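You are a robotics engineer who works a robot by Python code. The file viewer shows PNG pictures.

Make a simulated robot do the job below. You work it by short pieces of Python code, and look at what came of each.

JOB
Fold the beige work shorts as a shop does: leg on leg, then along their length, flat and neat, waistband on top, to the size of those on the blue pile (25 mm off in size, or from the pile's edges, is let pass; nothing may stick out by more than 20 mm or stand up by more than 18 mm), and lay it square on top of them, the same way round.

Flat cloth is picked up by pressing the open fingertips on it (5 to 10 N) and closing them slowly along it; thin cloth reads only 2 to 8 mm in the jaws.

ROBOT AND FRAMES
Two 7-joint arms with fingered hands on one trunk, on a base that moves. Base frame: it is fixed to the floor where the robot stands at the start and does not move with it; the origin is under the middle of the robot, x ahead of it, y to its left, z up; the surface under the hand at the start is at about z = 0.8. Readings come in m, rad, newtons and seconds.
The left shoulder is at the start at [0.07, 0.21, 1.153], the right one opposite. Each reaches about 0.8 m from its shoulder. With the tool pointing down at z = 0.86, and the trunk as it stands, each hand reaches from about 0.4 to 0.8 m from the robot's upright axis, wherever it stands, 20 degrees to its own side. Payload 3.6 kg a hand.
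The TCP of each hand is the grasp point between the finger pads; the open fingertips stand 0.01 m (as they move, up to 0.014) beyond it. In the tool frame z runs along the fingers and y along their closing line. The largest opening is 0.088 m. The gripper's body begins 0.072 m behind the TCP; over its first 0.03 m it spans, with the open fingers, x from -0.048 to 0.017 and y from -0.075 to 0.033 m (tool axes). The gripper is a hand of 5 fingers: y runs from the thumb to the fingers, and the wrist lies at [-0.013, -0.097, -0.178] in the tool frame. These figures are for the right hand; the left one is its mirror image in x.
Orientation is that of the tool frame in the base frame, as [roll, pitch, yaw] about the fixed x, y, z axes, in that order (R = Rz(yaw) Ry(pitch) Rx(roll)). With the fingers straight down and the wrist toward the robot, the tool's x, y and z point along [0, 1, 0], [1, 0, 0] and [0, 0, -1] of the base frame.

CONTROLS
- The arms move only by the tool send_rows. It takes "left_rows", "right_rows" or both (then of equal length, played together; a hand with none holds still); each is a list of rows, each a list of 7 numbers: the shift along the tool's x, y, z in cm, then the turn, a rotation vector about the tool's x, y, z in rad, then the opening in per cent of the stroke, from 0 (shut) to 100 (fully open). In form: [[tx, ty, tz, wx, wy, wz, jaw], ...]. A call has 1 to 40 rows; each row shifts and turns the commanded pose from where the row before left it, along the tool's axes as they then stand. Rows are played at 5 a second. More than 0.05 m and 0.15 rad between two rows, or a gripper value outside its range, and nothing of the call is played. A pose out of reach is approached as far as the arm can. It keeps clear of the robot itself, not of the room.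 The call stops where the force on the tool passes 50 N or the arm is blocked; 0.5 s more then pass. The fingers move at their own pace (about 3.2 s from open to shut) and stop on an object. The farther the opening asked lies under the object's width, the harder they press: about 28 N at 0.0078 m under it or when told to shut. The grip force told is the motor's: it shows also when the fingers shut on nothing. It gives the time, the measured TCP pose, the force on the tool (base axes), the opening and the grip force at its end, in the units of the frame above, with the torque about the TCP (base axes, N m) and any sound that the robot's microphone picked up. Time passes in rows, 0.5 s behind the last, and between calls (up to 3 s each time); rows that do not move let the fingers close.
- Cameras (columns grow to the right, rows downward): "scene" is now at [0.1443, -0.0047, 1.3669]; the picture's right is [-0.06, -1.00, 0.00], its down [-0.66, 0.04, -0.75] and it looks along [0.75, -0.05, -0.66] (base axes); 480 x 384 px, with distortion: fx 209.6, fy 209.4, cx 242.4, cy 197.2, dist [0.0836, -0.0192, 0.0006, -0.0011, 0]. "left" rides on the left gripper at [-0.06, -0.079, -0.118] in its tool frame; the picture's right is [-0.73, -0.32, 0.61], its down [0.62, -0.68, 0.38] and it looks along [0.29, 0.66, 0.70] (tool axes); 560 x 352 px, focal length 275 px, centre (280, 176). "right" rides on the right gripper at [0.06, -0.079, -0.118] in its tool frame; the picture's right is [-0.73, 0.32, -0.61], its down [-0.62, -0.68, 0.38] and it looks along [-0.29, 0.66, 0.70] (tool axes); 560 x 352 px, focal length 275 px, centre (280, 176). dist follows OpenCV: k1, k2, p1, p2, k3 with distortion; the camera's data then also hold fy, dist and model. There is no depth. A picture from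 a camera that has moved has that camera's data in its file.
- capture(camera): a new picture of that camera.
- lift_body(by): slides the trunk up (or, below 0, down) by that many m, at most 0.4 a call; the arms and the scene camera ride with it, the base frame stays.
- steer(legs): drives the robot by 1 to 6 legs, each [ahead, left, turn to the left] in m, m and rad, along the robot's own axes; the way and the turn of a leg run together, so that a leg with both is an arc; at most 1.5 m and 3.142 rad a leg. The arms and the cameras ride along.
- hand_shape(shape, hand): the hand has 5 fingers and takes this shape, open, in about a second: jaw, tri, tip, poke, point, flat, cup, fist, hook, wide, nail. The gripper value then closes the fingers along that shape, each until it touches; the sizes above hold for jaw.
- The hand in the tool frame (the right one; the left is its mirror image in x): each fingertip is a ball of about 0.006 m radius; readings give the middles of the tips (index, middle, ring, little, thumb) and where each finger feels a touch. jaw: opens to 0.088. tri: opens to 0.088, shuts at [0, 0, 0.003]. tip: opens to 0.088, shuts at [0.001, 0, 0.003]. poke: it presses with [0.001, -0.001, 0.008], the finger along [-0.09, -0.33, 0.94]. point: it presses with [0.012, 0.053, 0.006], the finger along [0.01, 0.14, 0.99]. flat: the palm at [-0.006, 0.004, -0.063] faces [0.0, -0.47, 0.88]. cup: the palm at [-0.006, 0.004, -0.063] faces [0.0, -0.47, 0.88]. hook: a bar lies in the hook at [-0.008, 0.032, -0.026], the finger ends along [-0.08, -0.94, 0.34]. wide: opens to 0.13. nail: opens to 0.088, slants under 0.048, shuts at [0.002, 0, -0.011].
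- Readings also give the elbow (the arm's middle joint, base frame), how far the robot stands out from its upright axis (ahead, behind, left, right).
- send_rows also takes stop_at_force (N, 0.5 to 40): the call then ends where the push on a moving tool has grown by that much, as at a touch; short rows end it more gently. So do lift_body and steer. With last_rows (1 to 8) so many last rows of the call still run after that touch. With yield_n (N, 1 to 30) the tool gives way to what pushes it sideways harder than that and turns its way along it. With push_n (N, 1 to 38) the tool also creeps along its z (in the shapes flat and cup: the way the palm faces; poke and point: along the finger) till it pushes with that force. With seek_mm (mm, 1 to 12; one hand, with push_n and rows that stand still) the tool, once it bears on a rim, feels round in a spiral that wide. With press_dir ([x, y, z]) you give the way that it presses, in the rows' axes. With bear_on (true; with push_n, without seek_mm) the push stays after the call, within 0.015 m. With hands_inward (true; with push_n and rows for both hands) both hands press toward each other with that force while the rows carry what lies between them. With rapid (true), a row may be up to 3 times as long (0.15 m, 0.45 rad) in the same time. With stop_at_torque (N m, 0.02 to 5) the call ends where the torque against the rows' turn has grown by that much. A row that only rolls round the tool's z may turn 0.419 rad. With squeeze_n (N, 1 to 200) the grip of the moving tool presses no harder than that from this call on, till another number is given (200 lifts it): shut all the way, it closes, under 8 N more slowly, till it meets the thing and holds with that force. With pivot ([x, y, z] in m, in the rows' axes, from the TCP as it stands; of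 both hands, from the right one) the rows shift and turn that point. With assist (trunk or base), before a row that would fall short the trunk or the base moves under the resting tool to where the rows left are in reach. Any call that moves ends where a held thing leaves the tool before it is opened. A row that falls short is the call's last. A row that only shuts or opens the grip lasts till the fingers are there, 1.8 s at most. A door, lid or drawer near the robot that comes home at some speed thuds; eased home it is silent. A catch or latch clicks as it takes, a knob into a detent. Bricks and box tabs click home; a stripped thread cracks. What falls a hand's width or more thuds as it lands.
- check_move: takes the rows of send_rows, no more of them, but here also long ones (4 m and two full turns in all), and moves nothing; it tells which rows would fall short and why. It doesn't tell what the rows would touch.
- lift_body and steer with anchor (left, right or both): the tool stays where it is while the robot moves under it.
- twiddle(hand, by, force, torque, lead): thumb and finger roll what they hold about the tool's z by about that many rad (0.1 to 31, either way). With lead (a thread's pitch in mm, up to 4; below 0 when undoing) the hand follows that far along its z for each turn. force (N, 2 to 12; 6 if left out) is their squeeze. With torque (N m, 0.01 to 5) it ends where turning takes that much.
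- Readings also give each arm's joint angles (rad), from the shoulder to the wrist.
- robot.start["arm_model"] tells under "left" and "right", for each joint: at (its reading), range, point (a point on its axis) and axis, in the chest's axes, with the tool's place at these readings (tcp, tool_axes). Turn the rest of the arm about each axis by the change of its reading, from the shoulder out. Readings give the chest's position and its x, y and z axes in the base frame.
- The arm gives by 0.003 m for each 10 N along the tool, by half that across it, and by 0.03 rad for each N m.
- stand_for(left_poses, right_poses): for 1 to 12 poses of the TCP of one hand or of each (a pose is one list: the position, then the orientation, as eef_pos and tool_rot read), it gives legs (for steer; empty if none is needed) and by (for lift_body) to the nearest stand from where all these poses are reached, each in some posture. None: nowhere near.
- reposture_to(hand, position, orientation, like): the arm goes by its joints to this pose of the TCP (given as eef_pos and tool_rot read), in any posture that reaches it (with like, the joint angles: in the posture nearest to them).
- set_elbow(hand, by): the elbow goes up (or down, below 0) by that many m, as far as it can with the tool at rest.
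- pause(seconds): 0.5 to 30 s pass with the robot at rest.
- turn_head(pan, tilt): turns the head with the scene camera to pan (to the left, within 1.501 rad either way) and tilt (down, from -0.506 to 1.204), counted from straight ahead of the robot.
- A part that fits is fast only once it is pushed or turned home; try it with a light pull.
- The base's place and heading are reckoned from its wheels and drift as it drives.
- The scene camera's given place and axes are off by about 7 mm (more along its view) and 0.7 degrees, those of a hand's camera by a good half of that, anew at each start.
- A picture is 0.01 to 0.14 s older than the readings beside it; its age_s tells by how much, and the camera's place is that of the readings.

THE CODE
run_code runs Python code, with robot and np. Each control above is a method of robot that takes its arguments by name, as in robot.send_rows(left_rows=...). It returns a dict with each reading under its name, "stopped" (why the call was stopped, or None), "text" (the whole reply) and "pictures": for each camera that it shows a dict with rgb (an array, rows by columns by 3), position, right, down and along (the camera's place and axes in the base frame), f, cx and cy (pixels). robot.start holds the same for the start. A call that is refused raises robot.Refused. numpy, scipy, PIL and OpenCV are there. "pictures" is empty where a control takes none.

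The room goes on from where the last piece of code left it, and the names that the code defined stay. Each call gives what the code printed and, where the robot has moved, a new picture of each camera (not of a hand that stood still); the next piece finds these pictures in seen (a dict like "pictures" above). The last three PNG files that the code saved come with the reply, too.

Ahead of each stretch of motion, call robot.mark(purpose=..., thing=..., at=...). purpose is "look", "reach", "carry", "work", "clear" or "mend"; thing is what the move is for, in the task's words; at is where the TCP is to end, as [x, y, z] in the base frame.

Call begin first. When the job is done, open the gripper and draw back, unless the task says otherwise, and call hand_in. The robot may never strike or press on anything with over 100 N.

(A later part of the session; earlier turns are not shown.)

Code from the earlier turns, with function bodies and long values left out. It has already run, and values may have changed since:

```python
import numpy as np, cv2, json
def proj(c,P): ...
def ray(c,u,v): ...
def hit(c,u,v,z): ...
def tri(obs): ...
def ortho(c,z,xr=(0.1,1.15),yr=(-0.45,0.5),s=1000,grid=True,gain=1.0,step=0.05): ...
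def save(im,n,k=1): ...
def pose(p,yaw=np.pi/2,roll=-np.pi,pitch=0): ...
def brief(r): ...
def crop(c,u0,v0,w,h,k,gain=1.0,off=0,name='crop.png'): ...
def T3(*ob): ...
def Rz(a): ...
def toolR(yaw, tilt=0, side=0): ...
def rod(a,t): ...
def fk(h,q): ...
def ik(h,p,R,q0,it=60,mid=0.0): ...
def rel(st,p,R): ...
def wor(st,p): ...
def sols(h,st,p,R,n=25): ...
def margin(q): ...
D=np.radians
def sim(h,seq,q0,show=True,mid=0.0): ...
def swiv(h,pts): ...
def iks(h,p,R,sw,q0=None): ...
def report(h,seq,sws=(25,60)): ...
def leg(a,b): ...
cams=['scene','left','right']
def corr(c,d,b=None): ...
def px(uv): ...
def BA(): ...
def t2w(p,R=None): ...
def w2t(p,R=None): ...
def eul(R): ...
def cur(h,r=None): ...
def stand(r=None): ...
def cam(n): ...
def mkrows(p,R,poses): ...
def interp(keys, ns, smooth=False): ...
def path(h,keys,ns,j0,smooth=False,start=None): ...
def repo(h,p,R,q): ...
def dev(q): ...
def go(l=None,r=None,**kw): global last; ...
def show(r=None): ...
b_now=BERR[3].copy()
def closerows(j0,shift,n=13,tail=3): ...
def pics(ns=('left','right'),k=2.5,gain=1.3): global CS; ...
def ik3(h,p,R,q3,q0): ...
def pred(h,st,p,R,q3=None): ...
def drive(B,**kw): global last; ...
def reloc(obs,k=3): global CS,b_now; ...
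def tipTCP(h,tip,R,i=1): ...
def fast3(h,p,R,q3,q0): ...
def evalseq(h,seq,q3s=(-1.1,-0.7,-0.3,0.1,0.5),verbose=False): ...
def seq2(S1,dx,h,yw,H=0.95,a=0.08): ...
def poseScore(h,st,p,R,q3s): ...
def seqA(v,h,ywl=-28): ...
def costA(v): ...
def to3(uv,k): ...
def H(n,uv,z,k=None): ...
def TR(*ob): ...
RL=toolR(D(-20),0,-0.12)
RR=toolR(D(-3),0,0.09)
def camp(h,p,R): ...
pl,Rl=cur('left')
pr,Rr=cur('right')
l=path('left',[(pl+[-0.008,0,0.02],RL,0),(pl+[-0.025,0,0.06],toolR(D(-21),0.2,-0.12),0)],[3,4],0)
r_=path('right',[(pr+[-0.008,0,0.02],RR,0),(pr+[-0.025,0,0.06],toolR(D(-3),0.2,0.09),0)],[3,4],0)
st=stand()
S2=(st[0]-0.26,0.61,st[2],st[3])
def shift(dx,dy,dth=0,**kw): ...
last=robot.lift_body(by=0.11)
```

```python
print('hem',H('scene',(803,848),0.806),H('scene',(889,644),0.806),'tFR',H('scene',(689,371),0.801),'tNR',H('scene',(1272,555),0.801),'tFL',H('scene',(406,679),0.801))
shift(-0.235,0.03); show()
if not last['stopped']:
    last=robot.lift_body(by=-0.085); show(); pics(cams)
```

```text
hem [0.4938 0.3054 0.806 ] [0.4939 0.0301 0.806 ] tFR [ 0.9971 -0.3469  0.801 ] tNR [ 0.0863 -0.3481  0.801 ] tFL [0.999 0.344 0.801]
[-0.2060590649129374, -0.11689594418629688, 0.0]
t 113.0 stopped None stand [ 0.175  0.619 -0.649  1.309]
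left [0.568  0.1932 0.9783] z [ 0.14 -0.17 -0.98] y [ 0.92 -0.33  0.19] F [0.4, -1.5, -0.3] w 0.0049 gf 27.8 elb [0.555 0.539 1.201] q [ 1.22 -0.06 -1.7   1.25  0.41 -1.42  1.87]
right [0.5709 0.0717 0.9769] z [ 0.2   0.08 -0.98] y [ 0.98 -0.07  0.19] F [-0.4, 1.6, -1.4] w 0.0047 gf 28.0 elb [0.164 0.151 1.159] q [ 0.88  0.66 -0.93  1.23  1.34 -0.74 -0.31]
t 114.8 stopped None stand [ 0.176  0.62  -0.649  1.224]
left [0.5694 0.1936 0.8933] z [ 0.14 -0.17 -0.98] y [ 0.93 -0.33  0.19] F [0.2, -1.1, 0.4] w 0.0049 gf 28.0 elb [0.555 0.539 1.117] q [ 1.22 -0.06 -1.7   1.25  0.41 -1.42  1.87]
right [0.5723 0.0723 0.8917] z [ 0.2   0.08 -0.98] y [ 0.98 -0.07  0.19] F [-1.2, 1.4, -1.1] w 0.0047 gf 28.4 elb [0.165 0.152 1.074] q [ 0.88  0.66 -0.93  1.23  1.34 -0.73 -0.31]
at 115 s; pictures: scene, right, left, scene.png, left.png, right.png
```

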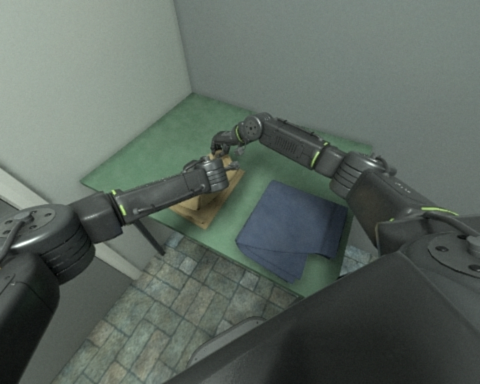

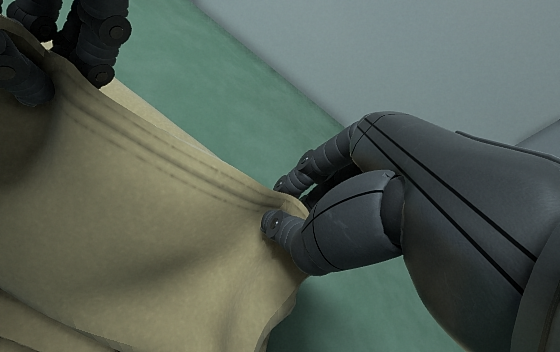

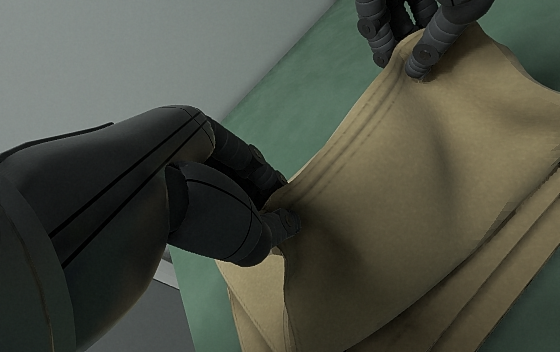

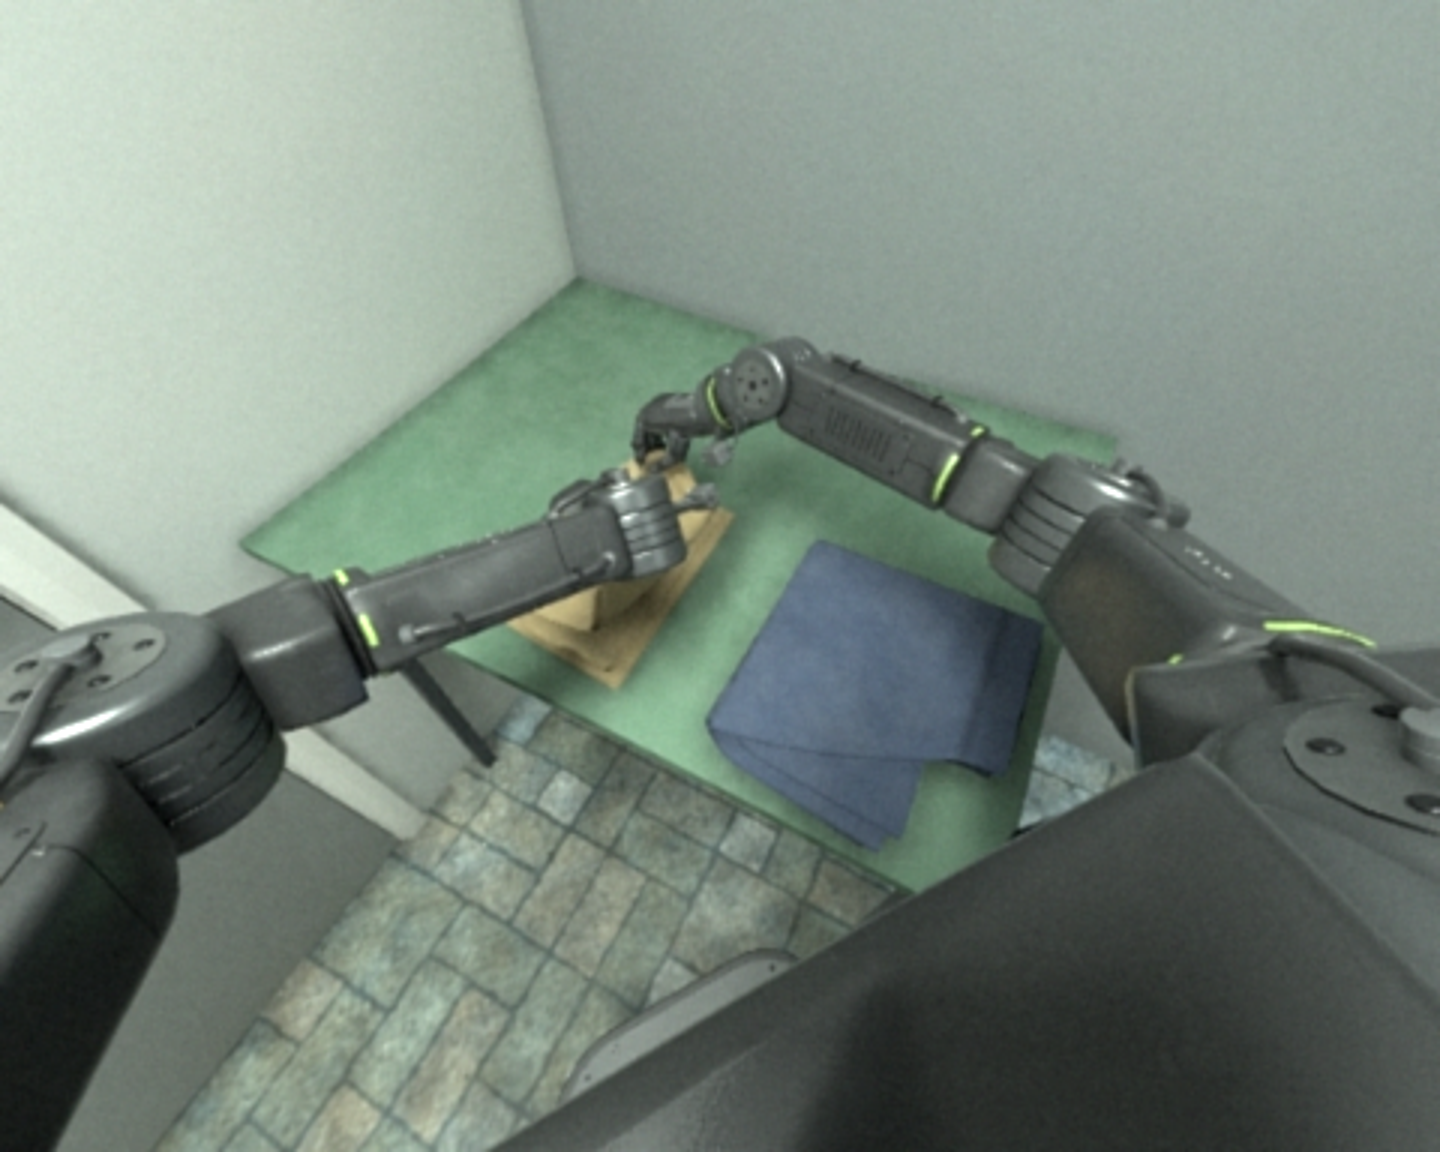

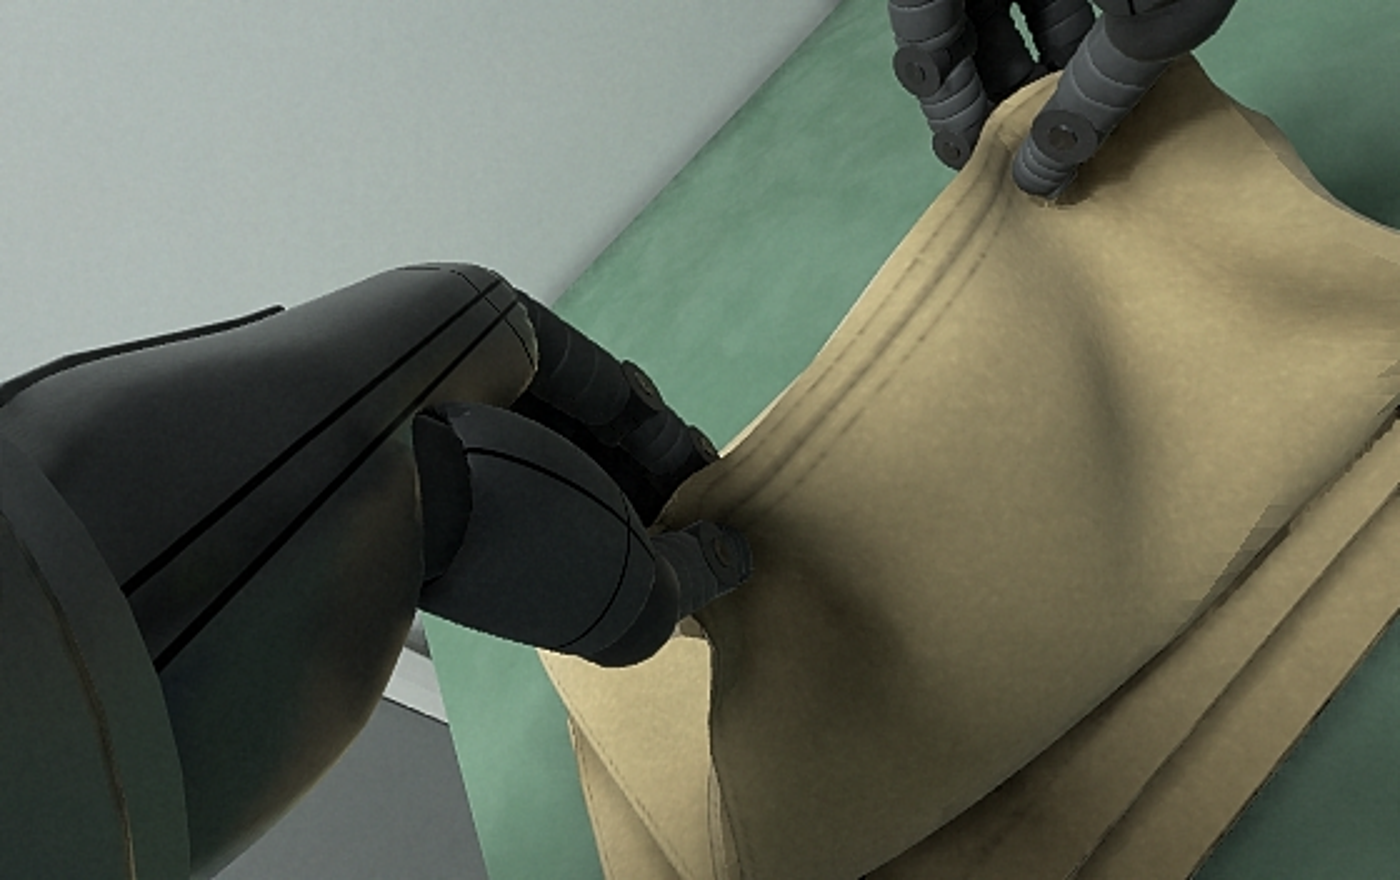

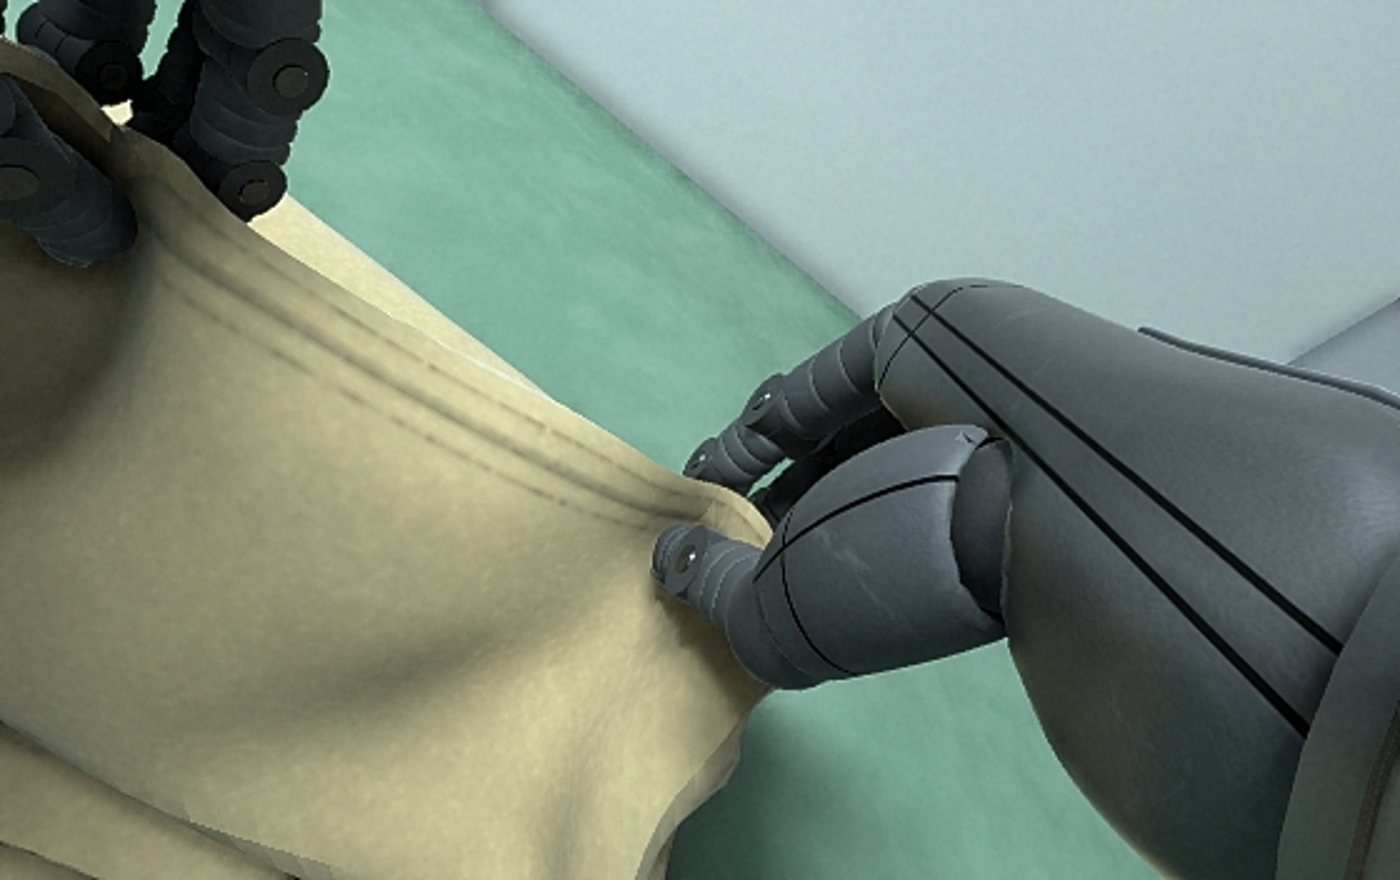

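```python
reloc([('tFR','scene',(579,277)),('tNR','scene',(1119,441)),('tFL','scene',(241,544)),('pNR','scene',(1043,623)),('pFR','scene',(819,541)),('pFL','scene',(707,721))])
show()
print('hem',H('scene',(616,688),0.806),H('scene',(733,514),0.806),'left cam hem',H('left',(1190,878),.805),H('left',(1398,640),.805))
print('fold',H('right',(290,197),0.82),H('right',(540,393),0.82))
for ywl,tl in [(-22,0.25),(-26,0.35),(-30,0.5)]:
    l=path('left',[(np.array([0.51,0.168,0.875]),toolR(D((ywl-21)/2),(tl+.2)/2,-0.12),0),(np.array([0.467,0.157,0.835]),toolR(D(ywl),tl,-0.12),0)],[5,5],0)
    r_=path('right',[(np.array([0.513,0.047,0.875]),toolR(D(-3),(tl+.2)/2,0.09),0),(np.array([0.47,0.036,0.835]),toolR(D(-3),tl,0.09),0)],[5,5],0)
    print(ywl,tl,robot.check_move(left_rows=l,right_rows=r_)['text'].split('left fingertips')[0])
    pred('left',stand(),np.array([0.467,0.157,0.835]),toolR(D(ywl),tl,-0.12),-1.4)
```

```text
reloc [0.0028 0.0006 0.0072] res [ 0.2 -0.  -0.2 -0.4 -0.2 -0.8  0.1  0.2 -0.6 -0.4  0.8  1.9] b [0.0133 0.0032 0.0173]
t 114.8 stopped None stand [ 0.174  0.621 -0.642  1.224]
left [0.5708 0.1984 0.8933] z [ 0.14 -0.17 -0.98] y [ 0.93 -0.32  0.19] F [0.2, -1.1, 0.4] w 0.0049 gf 28.0 elb [0.554 0.544 1.117] q [ 1.22 -0.06 -1.7   1.25  0.41 -1.42  1.87]
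right [0.5745 0.0771 0.8917] z [ 0.2   0.08 -0.98] y [ 0.98 -0.06  0.19] F [-1.2, 1.4, -1.1] w 0.0047 gf 28.4 elb [0.167 0.154 1.074] q [ 0.88  0.66 -0.93  1.23  1.34 -0.73 -0.31]
hem [0.4931 0.3066 0.806 ] [0.4978 0.0277 0.806 ] left cam hem [0.4932 0.1807 0.805 ] [0.4914 0.1141 0.805 ]
fold [0.6916 0.2261 0.82  ] [0.6785 0.1183 0.82  ]
-22 0.25 left hand would fall short: row 9, 10 (row 9: the arm would meet the robot's body; short by 0.005 m and 0.0 rad; the last pose is in reach with the trunk moved by -0.05 m; with assist the robot looks for a place from which the rows are in reach)

l [0.467 0.157 0.835] e 0.000 q [ 0.82 -0.4  -1.44  0.86 -0.14 -1.38  1.75] elb [0.428 0.513 1.042] wr [0.351 0.237 0.981] wr rel [ 0.37 -0.2  -0.24]
-26 0.35 left hand would fall short: row 10 (row 10: the arm would meet the robot's body; short by 0.012 m and 0.017 rad; the last pose is in reach with the trunk moved by -0.05 m; with assist the robot looks for a place from which the rows are in reach)

l [0.467 0.157 0.835] e 0.000 q [ 0.74 -0.37 -1.4   0.91 -0.34 -1.34  1.72] elb [0.421 0.525 1.025] wr [0.343 0.249 0.966] wr rel [ 0.36 -0.2  -0.26]
-30 0.5 left hand would fall short: row 10 (row 10: the arm would meet the robot's body; short by 0.012 m and 0.035 rad; no clear posture reaches the last pose from here; it does with the base -0.071 m ahead and -0.071 to the left; it does with the tool turned by [0.14, 0.227, -0.035] rad about the base axes; with assist the robot looks for a place from which the rows are in reach)

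l [0.467 0.157 0.835] e 0.000 q [ 0.66 -0.36 -1.4   0.92 -0.57 -1.3   1.75] elb [0.413 0.537 1.01 ] wr [0.332 0.264 0.942] wr rel [ 0.34 -0.19 -0.28]
at 115 s; pictures: scene
```

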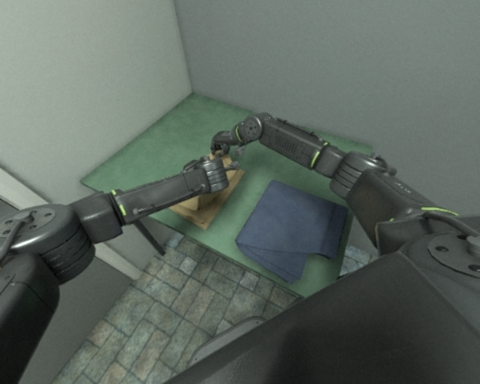

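```python
pl,Rl=cur('left');pr,Rr=cur('right')
l=path('left',[(np.array([0.56,0.155,0.885]),toolR(D(-22),0.22,-0.12),0)],[5],0,smooth=True)
r_=path('right',[(np.array([0.564,0.034,0.885]),toolR(D(-3),0.22,0.09),0)],[5],0,smooth=True)
ck=robot.check_move(left_rows=l,right_rows=r_)['text'].split('left fingertips')[0];print(ck)
if ck.startswith('every'):
    go(l,r_); show()
    shift(-0.068,0.0); show(); pics(cams)
```

```text
every row is in reach

t 117.1 stopped None stand [ 0.174  0.621 -0.642  1.225]
left [0.5593 0.1544 0.8847] z [ 0.15 -0.19 -0.97] y [ 0.92 -0.34  0.21] F [0.7, -0.2, 0.8] w 0.0049 gf 27.7 elb [0.51  0.514 1.106] q [ 1.16 -0.23 -1.65  0.97  0.33 -1.31  1.78]
right [0.5638 0.0338 0.884 ] z [ 0.23  0.08 -0.97] y [ 0.97 -0.08  0.22] F [-0.5, 1.0, -1.2] w 0.0047 gf 28.0 elb [0.171 0.155 1.074] q [ 0.88  0.65 -0.86  1.06  1.48 -0.74 -0.55]
  + left joints allow a turn about the tool's z of [1.222, -0.175]
  + right joints allow a turn about the tool's z of [1.571, -0.524]
[-0.05447148288313454, -0.04070451513668209, 0.0]
t 119.0 stopped None stand [ 0.106  0.619 -0.637  1.225]
left [0.4934 0.1538 0.8849] z [ 0.16 -0.19 -0.97] y [ 0.91 -0.34  0.22] F [0.8, -0.5, 0.5] w 0.0049 gf 27.8 elb [0.443 0.513 1.106] q [ 1.16 -0.23 -1.65  0.97  0.32 -1.31  1.79]
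right [0.4977 0.0328 0.8847] z [ 0.23  0.08 -0.97] y [ 0.97 -0.07  0.22] F [-0.3, 1.7, -1.1] w 0.0047 gf 27.5 elb [0.105 0.153 1.074] q [ 0.88  0.65 -0.86  1.06  1.48 -0.74 -0.55]
at 119 s; pictures: scene, right, left, scene.png, left.png, right.png
```

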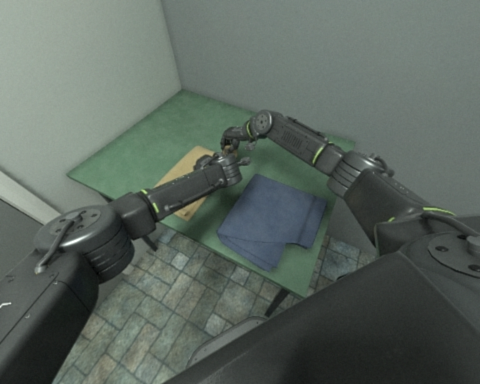

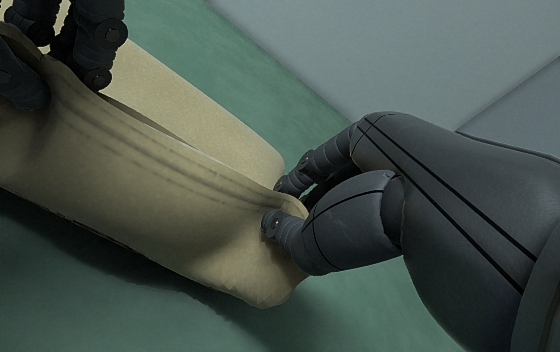

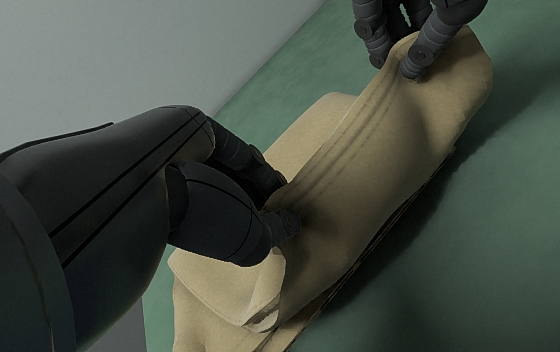

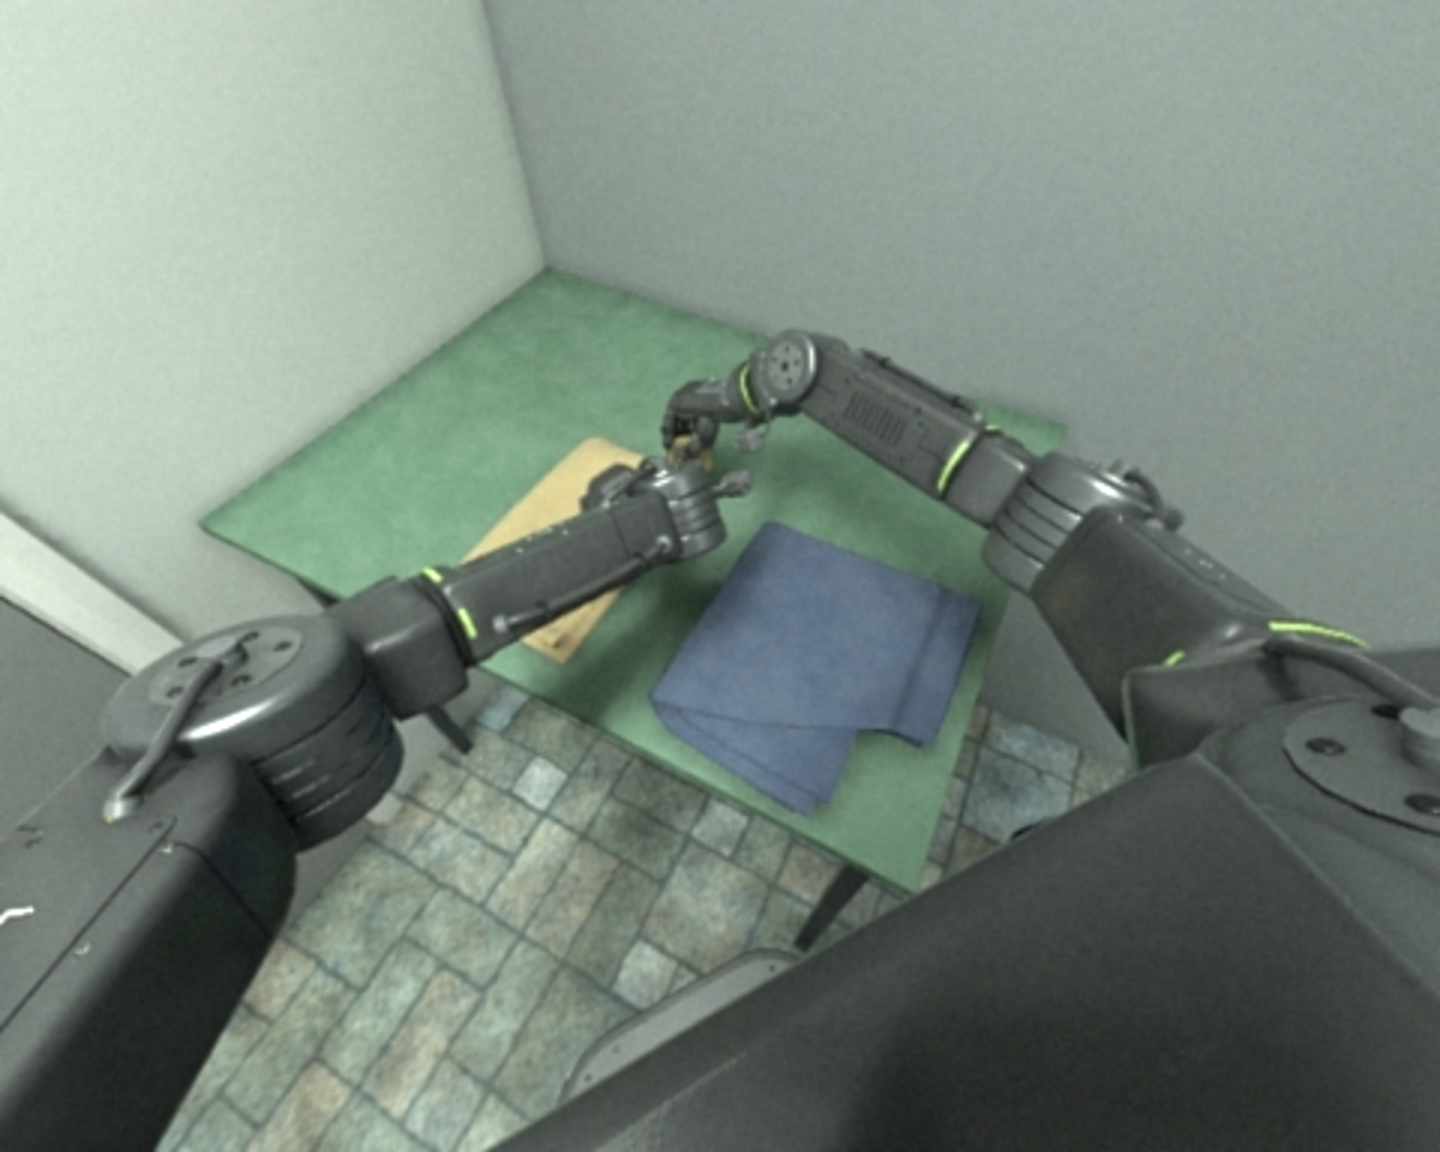

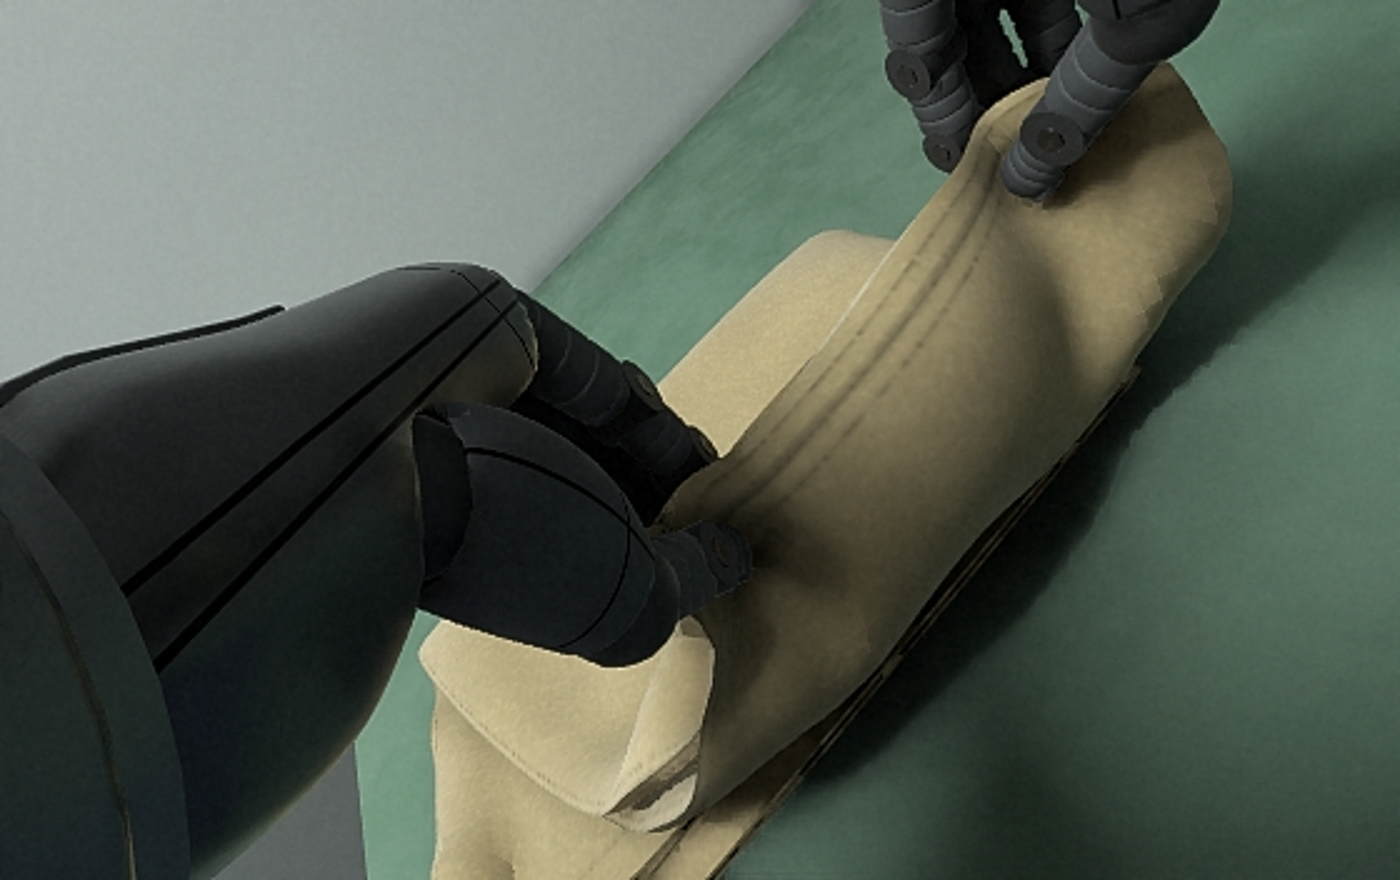

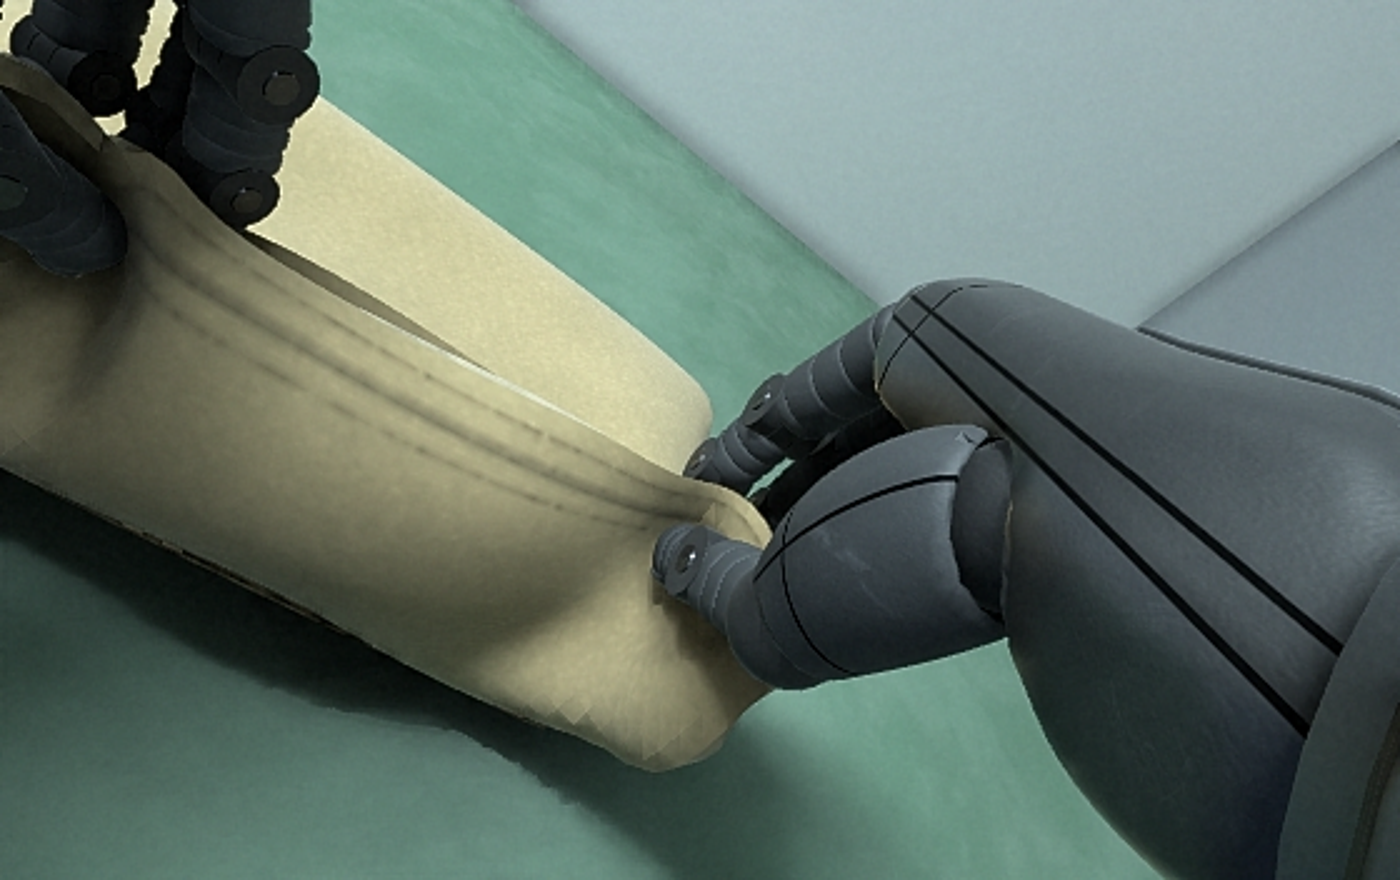

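```python
reloc([('tFR','scene',(549,266)),('tNR','scene',(1069,427)),('tFL','scene',(199,525)),('pNR','scene',(981,600)),('pFR','scene',(769,521)),('tNL','scene',(916,888))])
show()
print('fold corner',TR(('left',(830,231)),('right',(705,395)),('scene',(594,438))))
for z in [0.82,0.83]:
    print(z,'R',[H('right',uv,z) for uv in [(320,96),(500,228),(650,342),(712,415)]])
    print(z,'L',[H('left',uv,z) for uv in [(420,655),(440,622),(660,385),(760,283),(830,231)]])
    print(z,'S',[H('scene',uv,z) for uv in [(462,562),(520,503),(585,441)]])
print('hem',H('scene',(563,663),0.806),H('left',(1138,370),.805),H('left',(720,878),.805))
for tl,yw in [(0.25,-24),(0.35,-28),(0.45,-32)]:
  for x in [0.455]:
    l=path('left',[(np.array([x+0.012,0.155,0.862]),toolR(D((yw-22)/2),(tl+.22)/2,-0.12),0),(np.array([x,0.155,0.832]),toolR(D(yw),tl,-0.12),0)],[4,4],0)
    r_=path('right',[(np.array([x+0.012,0.034,0.862]),toolR(D(-3),(tl+.22)/2,0.09),0),(np.array([x,0.034,0.832]),toolR(D(-3),tl,0.09),0)],[4,4],0)
    print(yw,tl,robot.check_move(left_rows=l,right_rows=r_)['text'].split('left fingertips')[0])
```

```text
reloc [ 0.0007  0.0026 -0.005 ] res [-0.3  0.5 -0.3 -0.5  0.4 -0.5  0.4  0.1 -0.3  0.  -0.1  0.3] b [0.014  0.0057 0.0123]
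t 119.0 stopped None stand [ 0.11   0.621 -0.642  1.225]
left [0.4948 0.154  0.8849] z [ 0.16 -0.19 -0.97] y [ 0.91 -0.35  0.22] F [0.8, -0.5, 0.5] w 0.0049 gf 27.8 elb [0.446 0.513 1.106] q [ 1.16 -0.23 -1.65  0.97  0.32 -1.31  1.79]
right [0.4985 0.0329 0.8847] z [ 0.23  0.08 -0.97] y [ 0.97 -0.08  0.22] F [-0.3, 1.7, -1.1] w 0.0047 gf 27.5 elb [0.106 0.155 1.074] q [ 0.88  0.65 -0.86  1.06  1.48 -0.74 -0.55]
fold corner (array([0.6564, 0.0067, 0.8245]), [array([-2.6,  0.8]), array([0.7, 1.8]), array([ 0.2, -0. ])])
0.82 R [array([0.6827, 0.2069, 0.82  ]), array([0.6808, 0.1225, 0.82  ]), array([0.6761, 0.0402, 0.82  ]), array([ 0.6552, -0.    ,  0.82  ])]
0.82 L [array([0.6713, 0.2819, 0.82  ]), array([0.6788, 0.267 , 0.82  ]), array([0.6798, 0.1122, 0.82  ]), array([0.6762, 0.04  , 0.82  ]), array([0.6606, 0.001 , 0.82  ])]
0.82 S [array([0.6729, 0.2556, 0.82  ]), array([0.6733, 0.1486, 0.82  ]), array([0.668 , 0.0144, 0.82  ])]
0.83 R [array([0.6657, 0.1999, 0.83  ]), array([0.6639, 0.1205, 0.83  ]), array([0.6595, 0.0431, 0.83  ]), array([0.6398, 0.0053, 0.83  ])]
0.83 L [array([0.6539, 0.2741, 0.83  ]), array([0.6609, 0.2602, 0.83  ]), array([0.6619, 0.1146, 0.83  ]), array([0.6585, 0.0467, 0.83  ]), array([0.6438, 0.0101, 0.83  ])]
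0.83 S [array([0.6647, 0.2601, 0.83  ]), array([0.6651, 0.1549, 0.83  ]), array([0.6599, 0.0229, 0.83  ])]
hem [0.4959 0.3071 0.806 ] [0.4958 0.0265 0.805 ] [0.4934 0.2185 0.805 ]
-24 0.25 every row is in reach

-28 0.35 every row is in reach

-32 0.45 every row is in reach
at 119 s; pictures: scene
```

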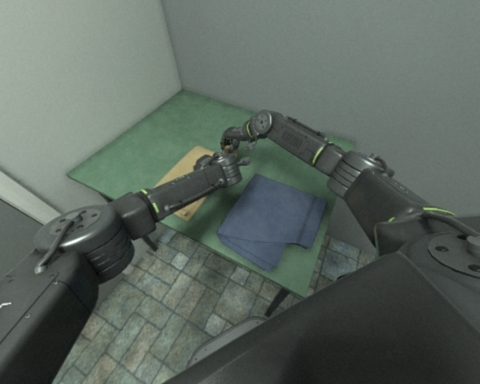

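```python
RL=toolR(D(-27),0.42,-0.12);RR=toolR(D(-3),0.42,0.09)
l=path('left',[(np.array([0.468,0.155,0.862]),toolR(D(-25),0.32,-0.12),0),(np.array([0.452,0.155,0.832]),RL,0),(np.array([0.448,0.155,0.834]),RL,25),(np.array([0.443,0.155,0.838]),RL,55),(np.array([0.443,0.155,0.838]),RL,55)],[4,4,4,5,1],0)
r_=path('right',[(np.array([0.469,0.034,0.862]),toolR(D(-3),0.32,0.09),0),(np.array([0.452,0.034,0.832]),RR,0),(np.array([0.448,0.034,0.834]),RR,25),(np.array([0.443,0.034,0.838]),RR,55),(np.array([0.443,0.034,0.838]),RR,55)],[4,4,4,5,1],0)
ck=robot.check_move(left_rows=l,right_rows=r_)['text'].split('left fingertips')[0];print(ck)
if ck.startswith('every'):
    go(l,r_); show(); pics(cams)
```

```text
every row is in reach

t 122.9 stopped None stand [ 0.11   0.622 -0.642  1.225]
left [0.4434 0.1549 0.8376] z [ 0.31 -0.28 -0.91] y [ 0.84 -0.37  0.4 ] F [0.5, 0.9, 1.2] w 0.0466 gf 0.1 elb [0.395 0.521 1.048] q [ 0.9  -0.31 -1.63  0.91 -0.15 -1.32  1.87]
right [0.4432 0.034  0.8381] z [ 0.41  0.06 -0.91] y [ 0.91 -0.08  0.4 ] F [-0.6, 0.5, -1.4] w 0.0472 gf 0.1 elb [0.042 0.176 1.031] q [ 0.55  0.72 -0.64  1.16  1.78 -0.56 -0.96]
  + left joints allow a turn about the tool's z of [1.745, 0.0]
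  + right joints allow a turn about the tool's z of [0.175, -0.873]
at 123 s; pictures: scene, right, left, scene.png, left.png, right.png
```

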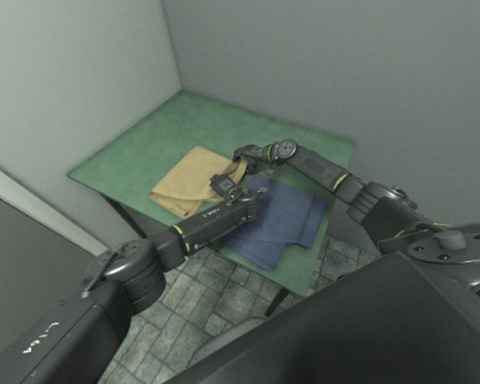

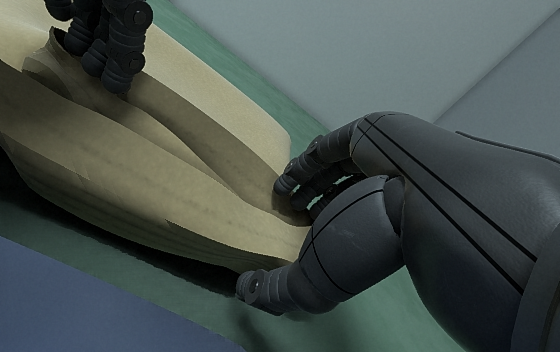

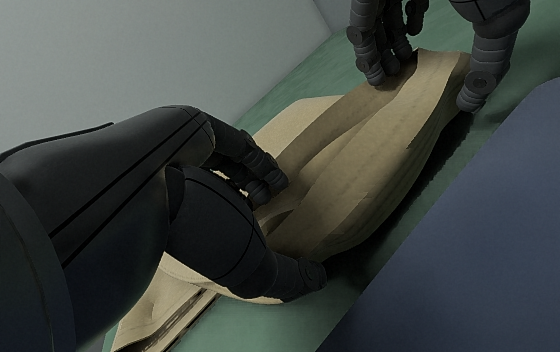

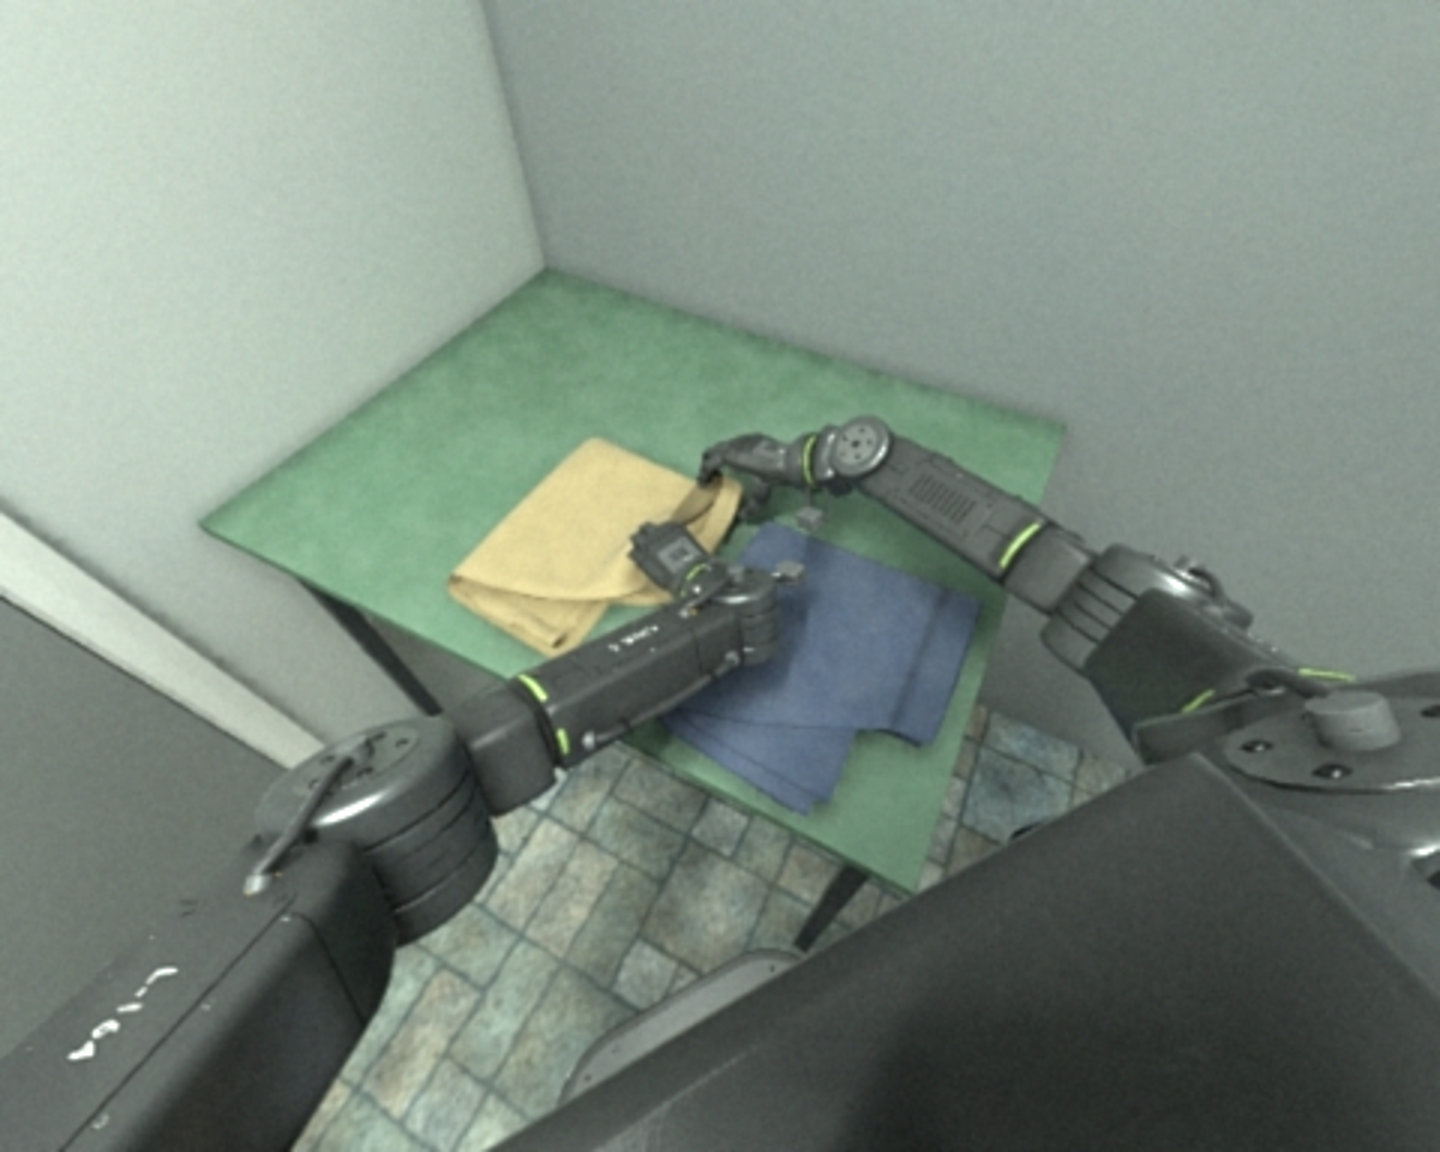

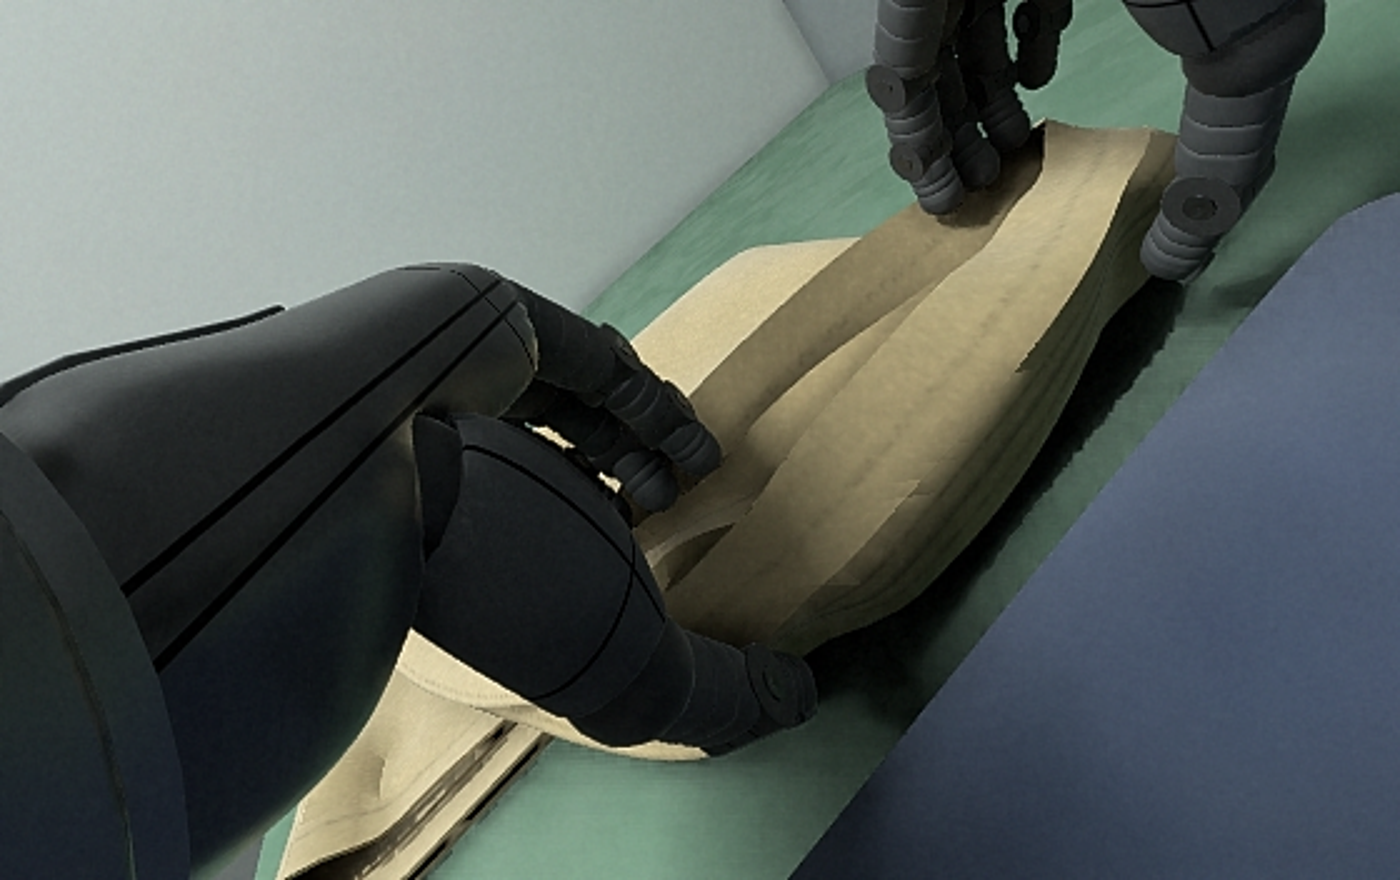

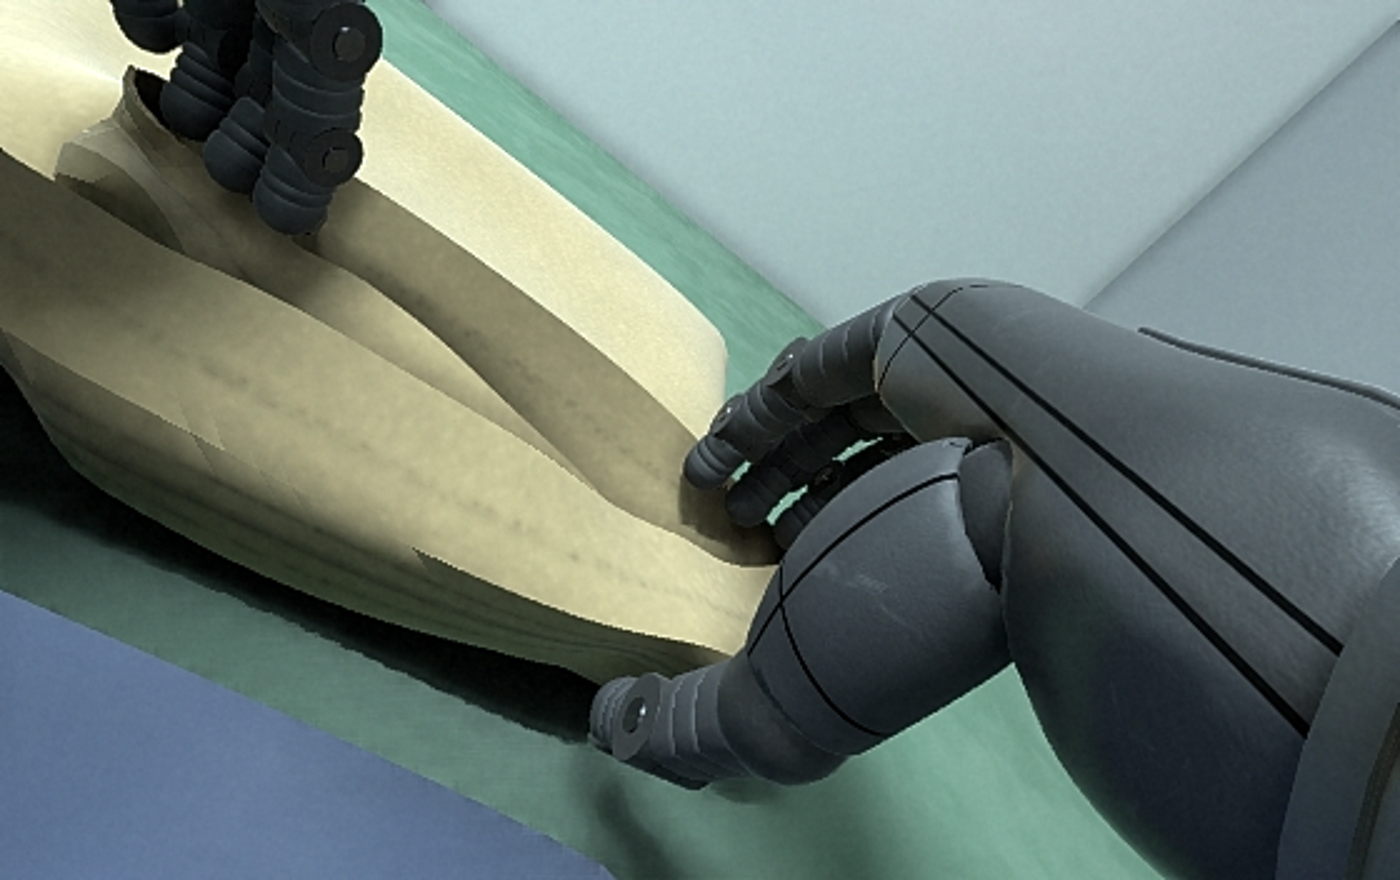

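```python
robot.mark(purpose='clear',thing='waistband of the beige work shorts',at=list(w2t([0.443,0.034,0.91])))
last=robot.lift_body(by=0.075); show(); pics(cams)
```

```text
t 124.5 stopped None stand [ 0.11   0.621 -0.642  1.3  ]
left [0.4438 0.155  0.9125] z [ 0.31 -0.28 -0.91] y [ 0.84 -0.37  0.4 ] F [0.1, 0.9, 1.3] w 0.0466 gf 0.1 elb [0.396 0.521 1.124] q [ 0.91 -0.31 -1.63  0.91 -0.14 -1.32  1.87]
right [0.4431 0.0341 0.912 ] z [ 0.41  0.06 -0.91] y [ 0.91 -0.08  0.4 ] F [-0.4, -0.2, -1.7] w 0.0473 gf 0.0 elb [0.041 0.175 1.107] q [ 0.55  0.72 -0.65  1.16  1.78 -0.56 -0.96]
at 125 s; pictures: scene, right, left, scene.png, left.png, right.png
```

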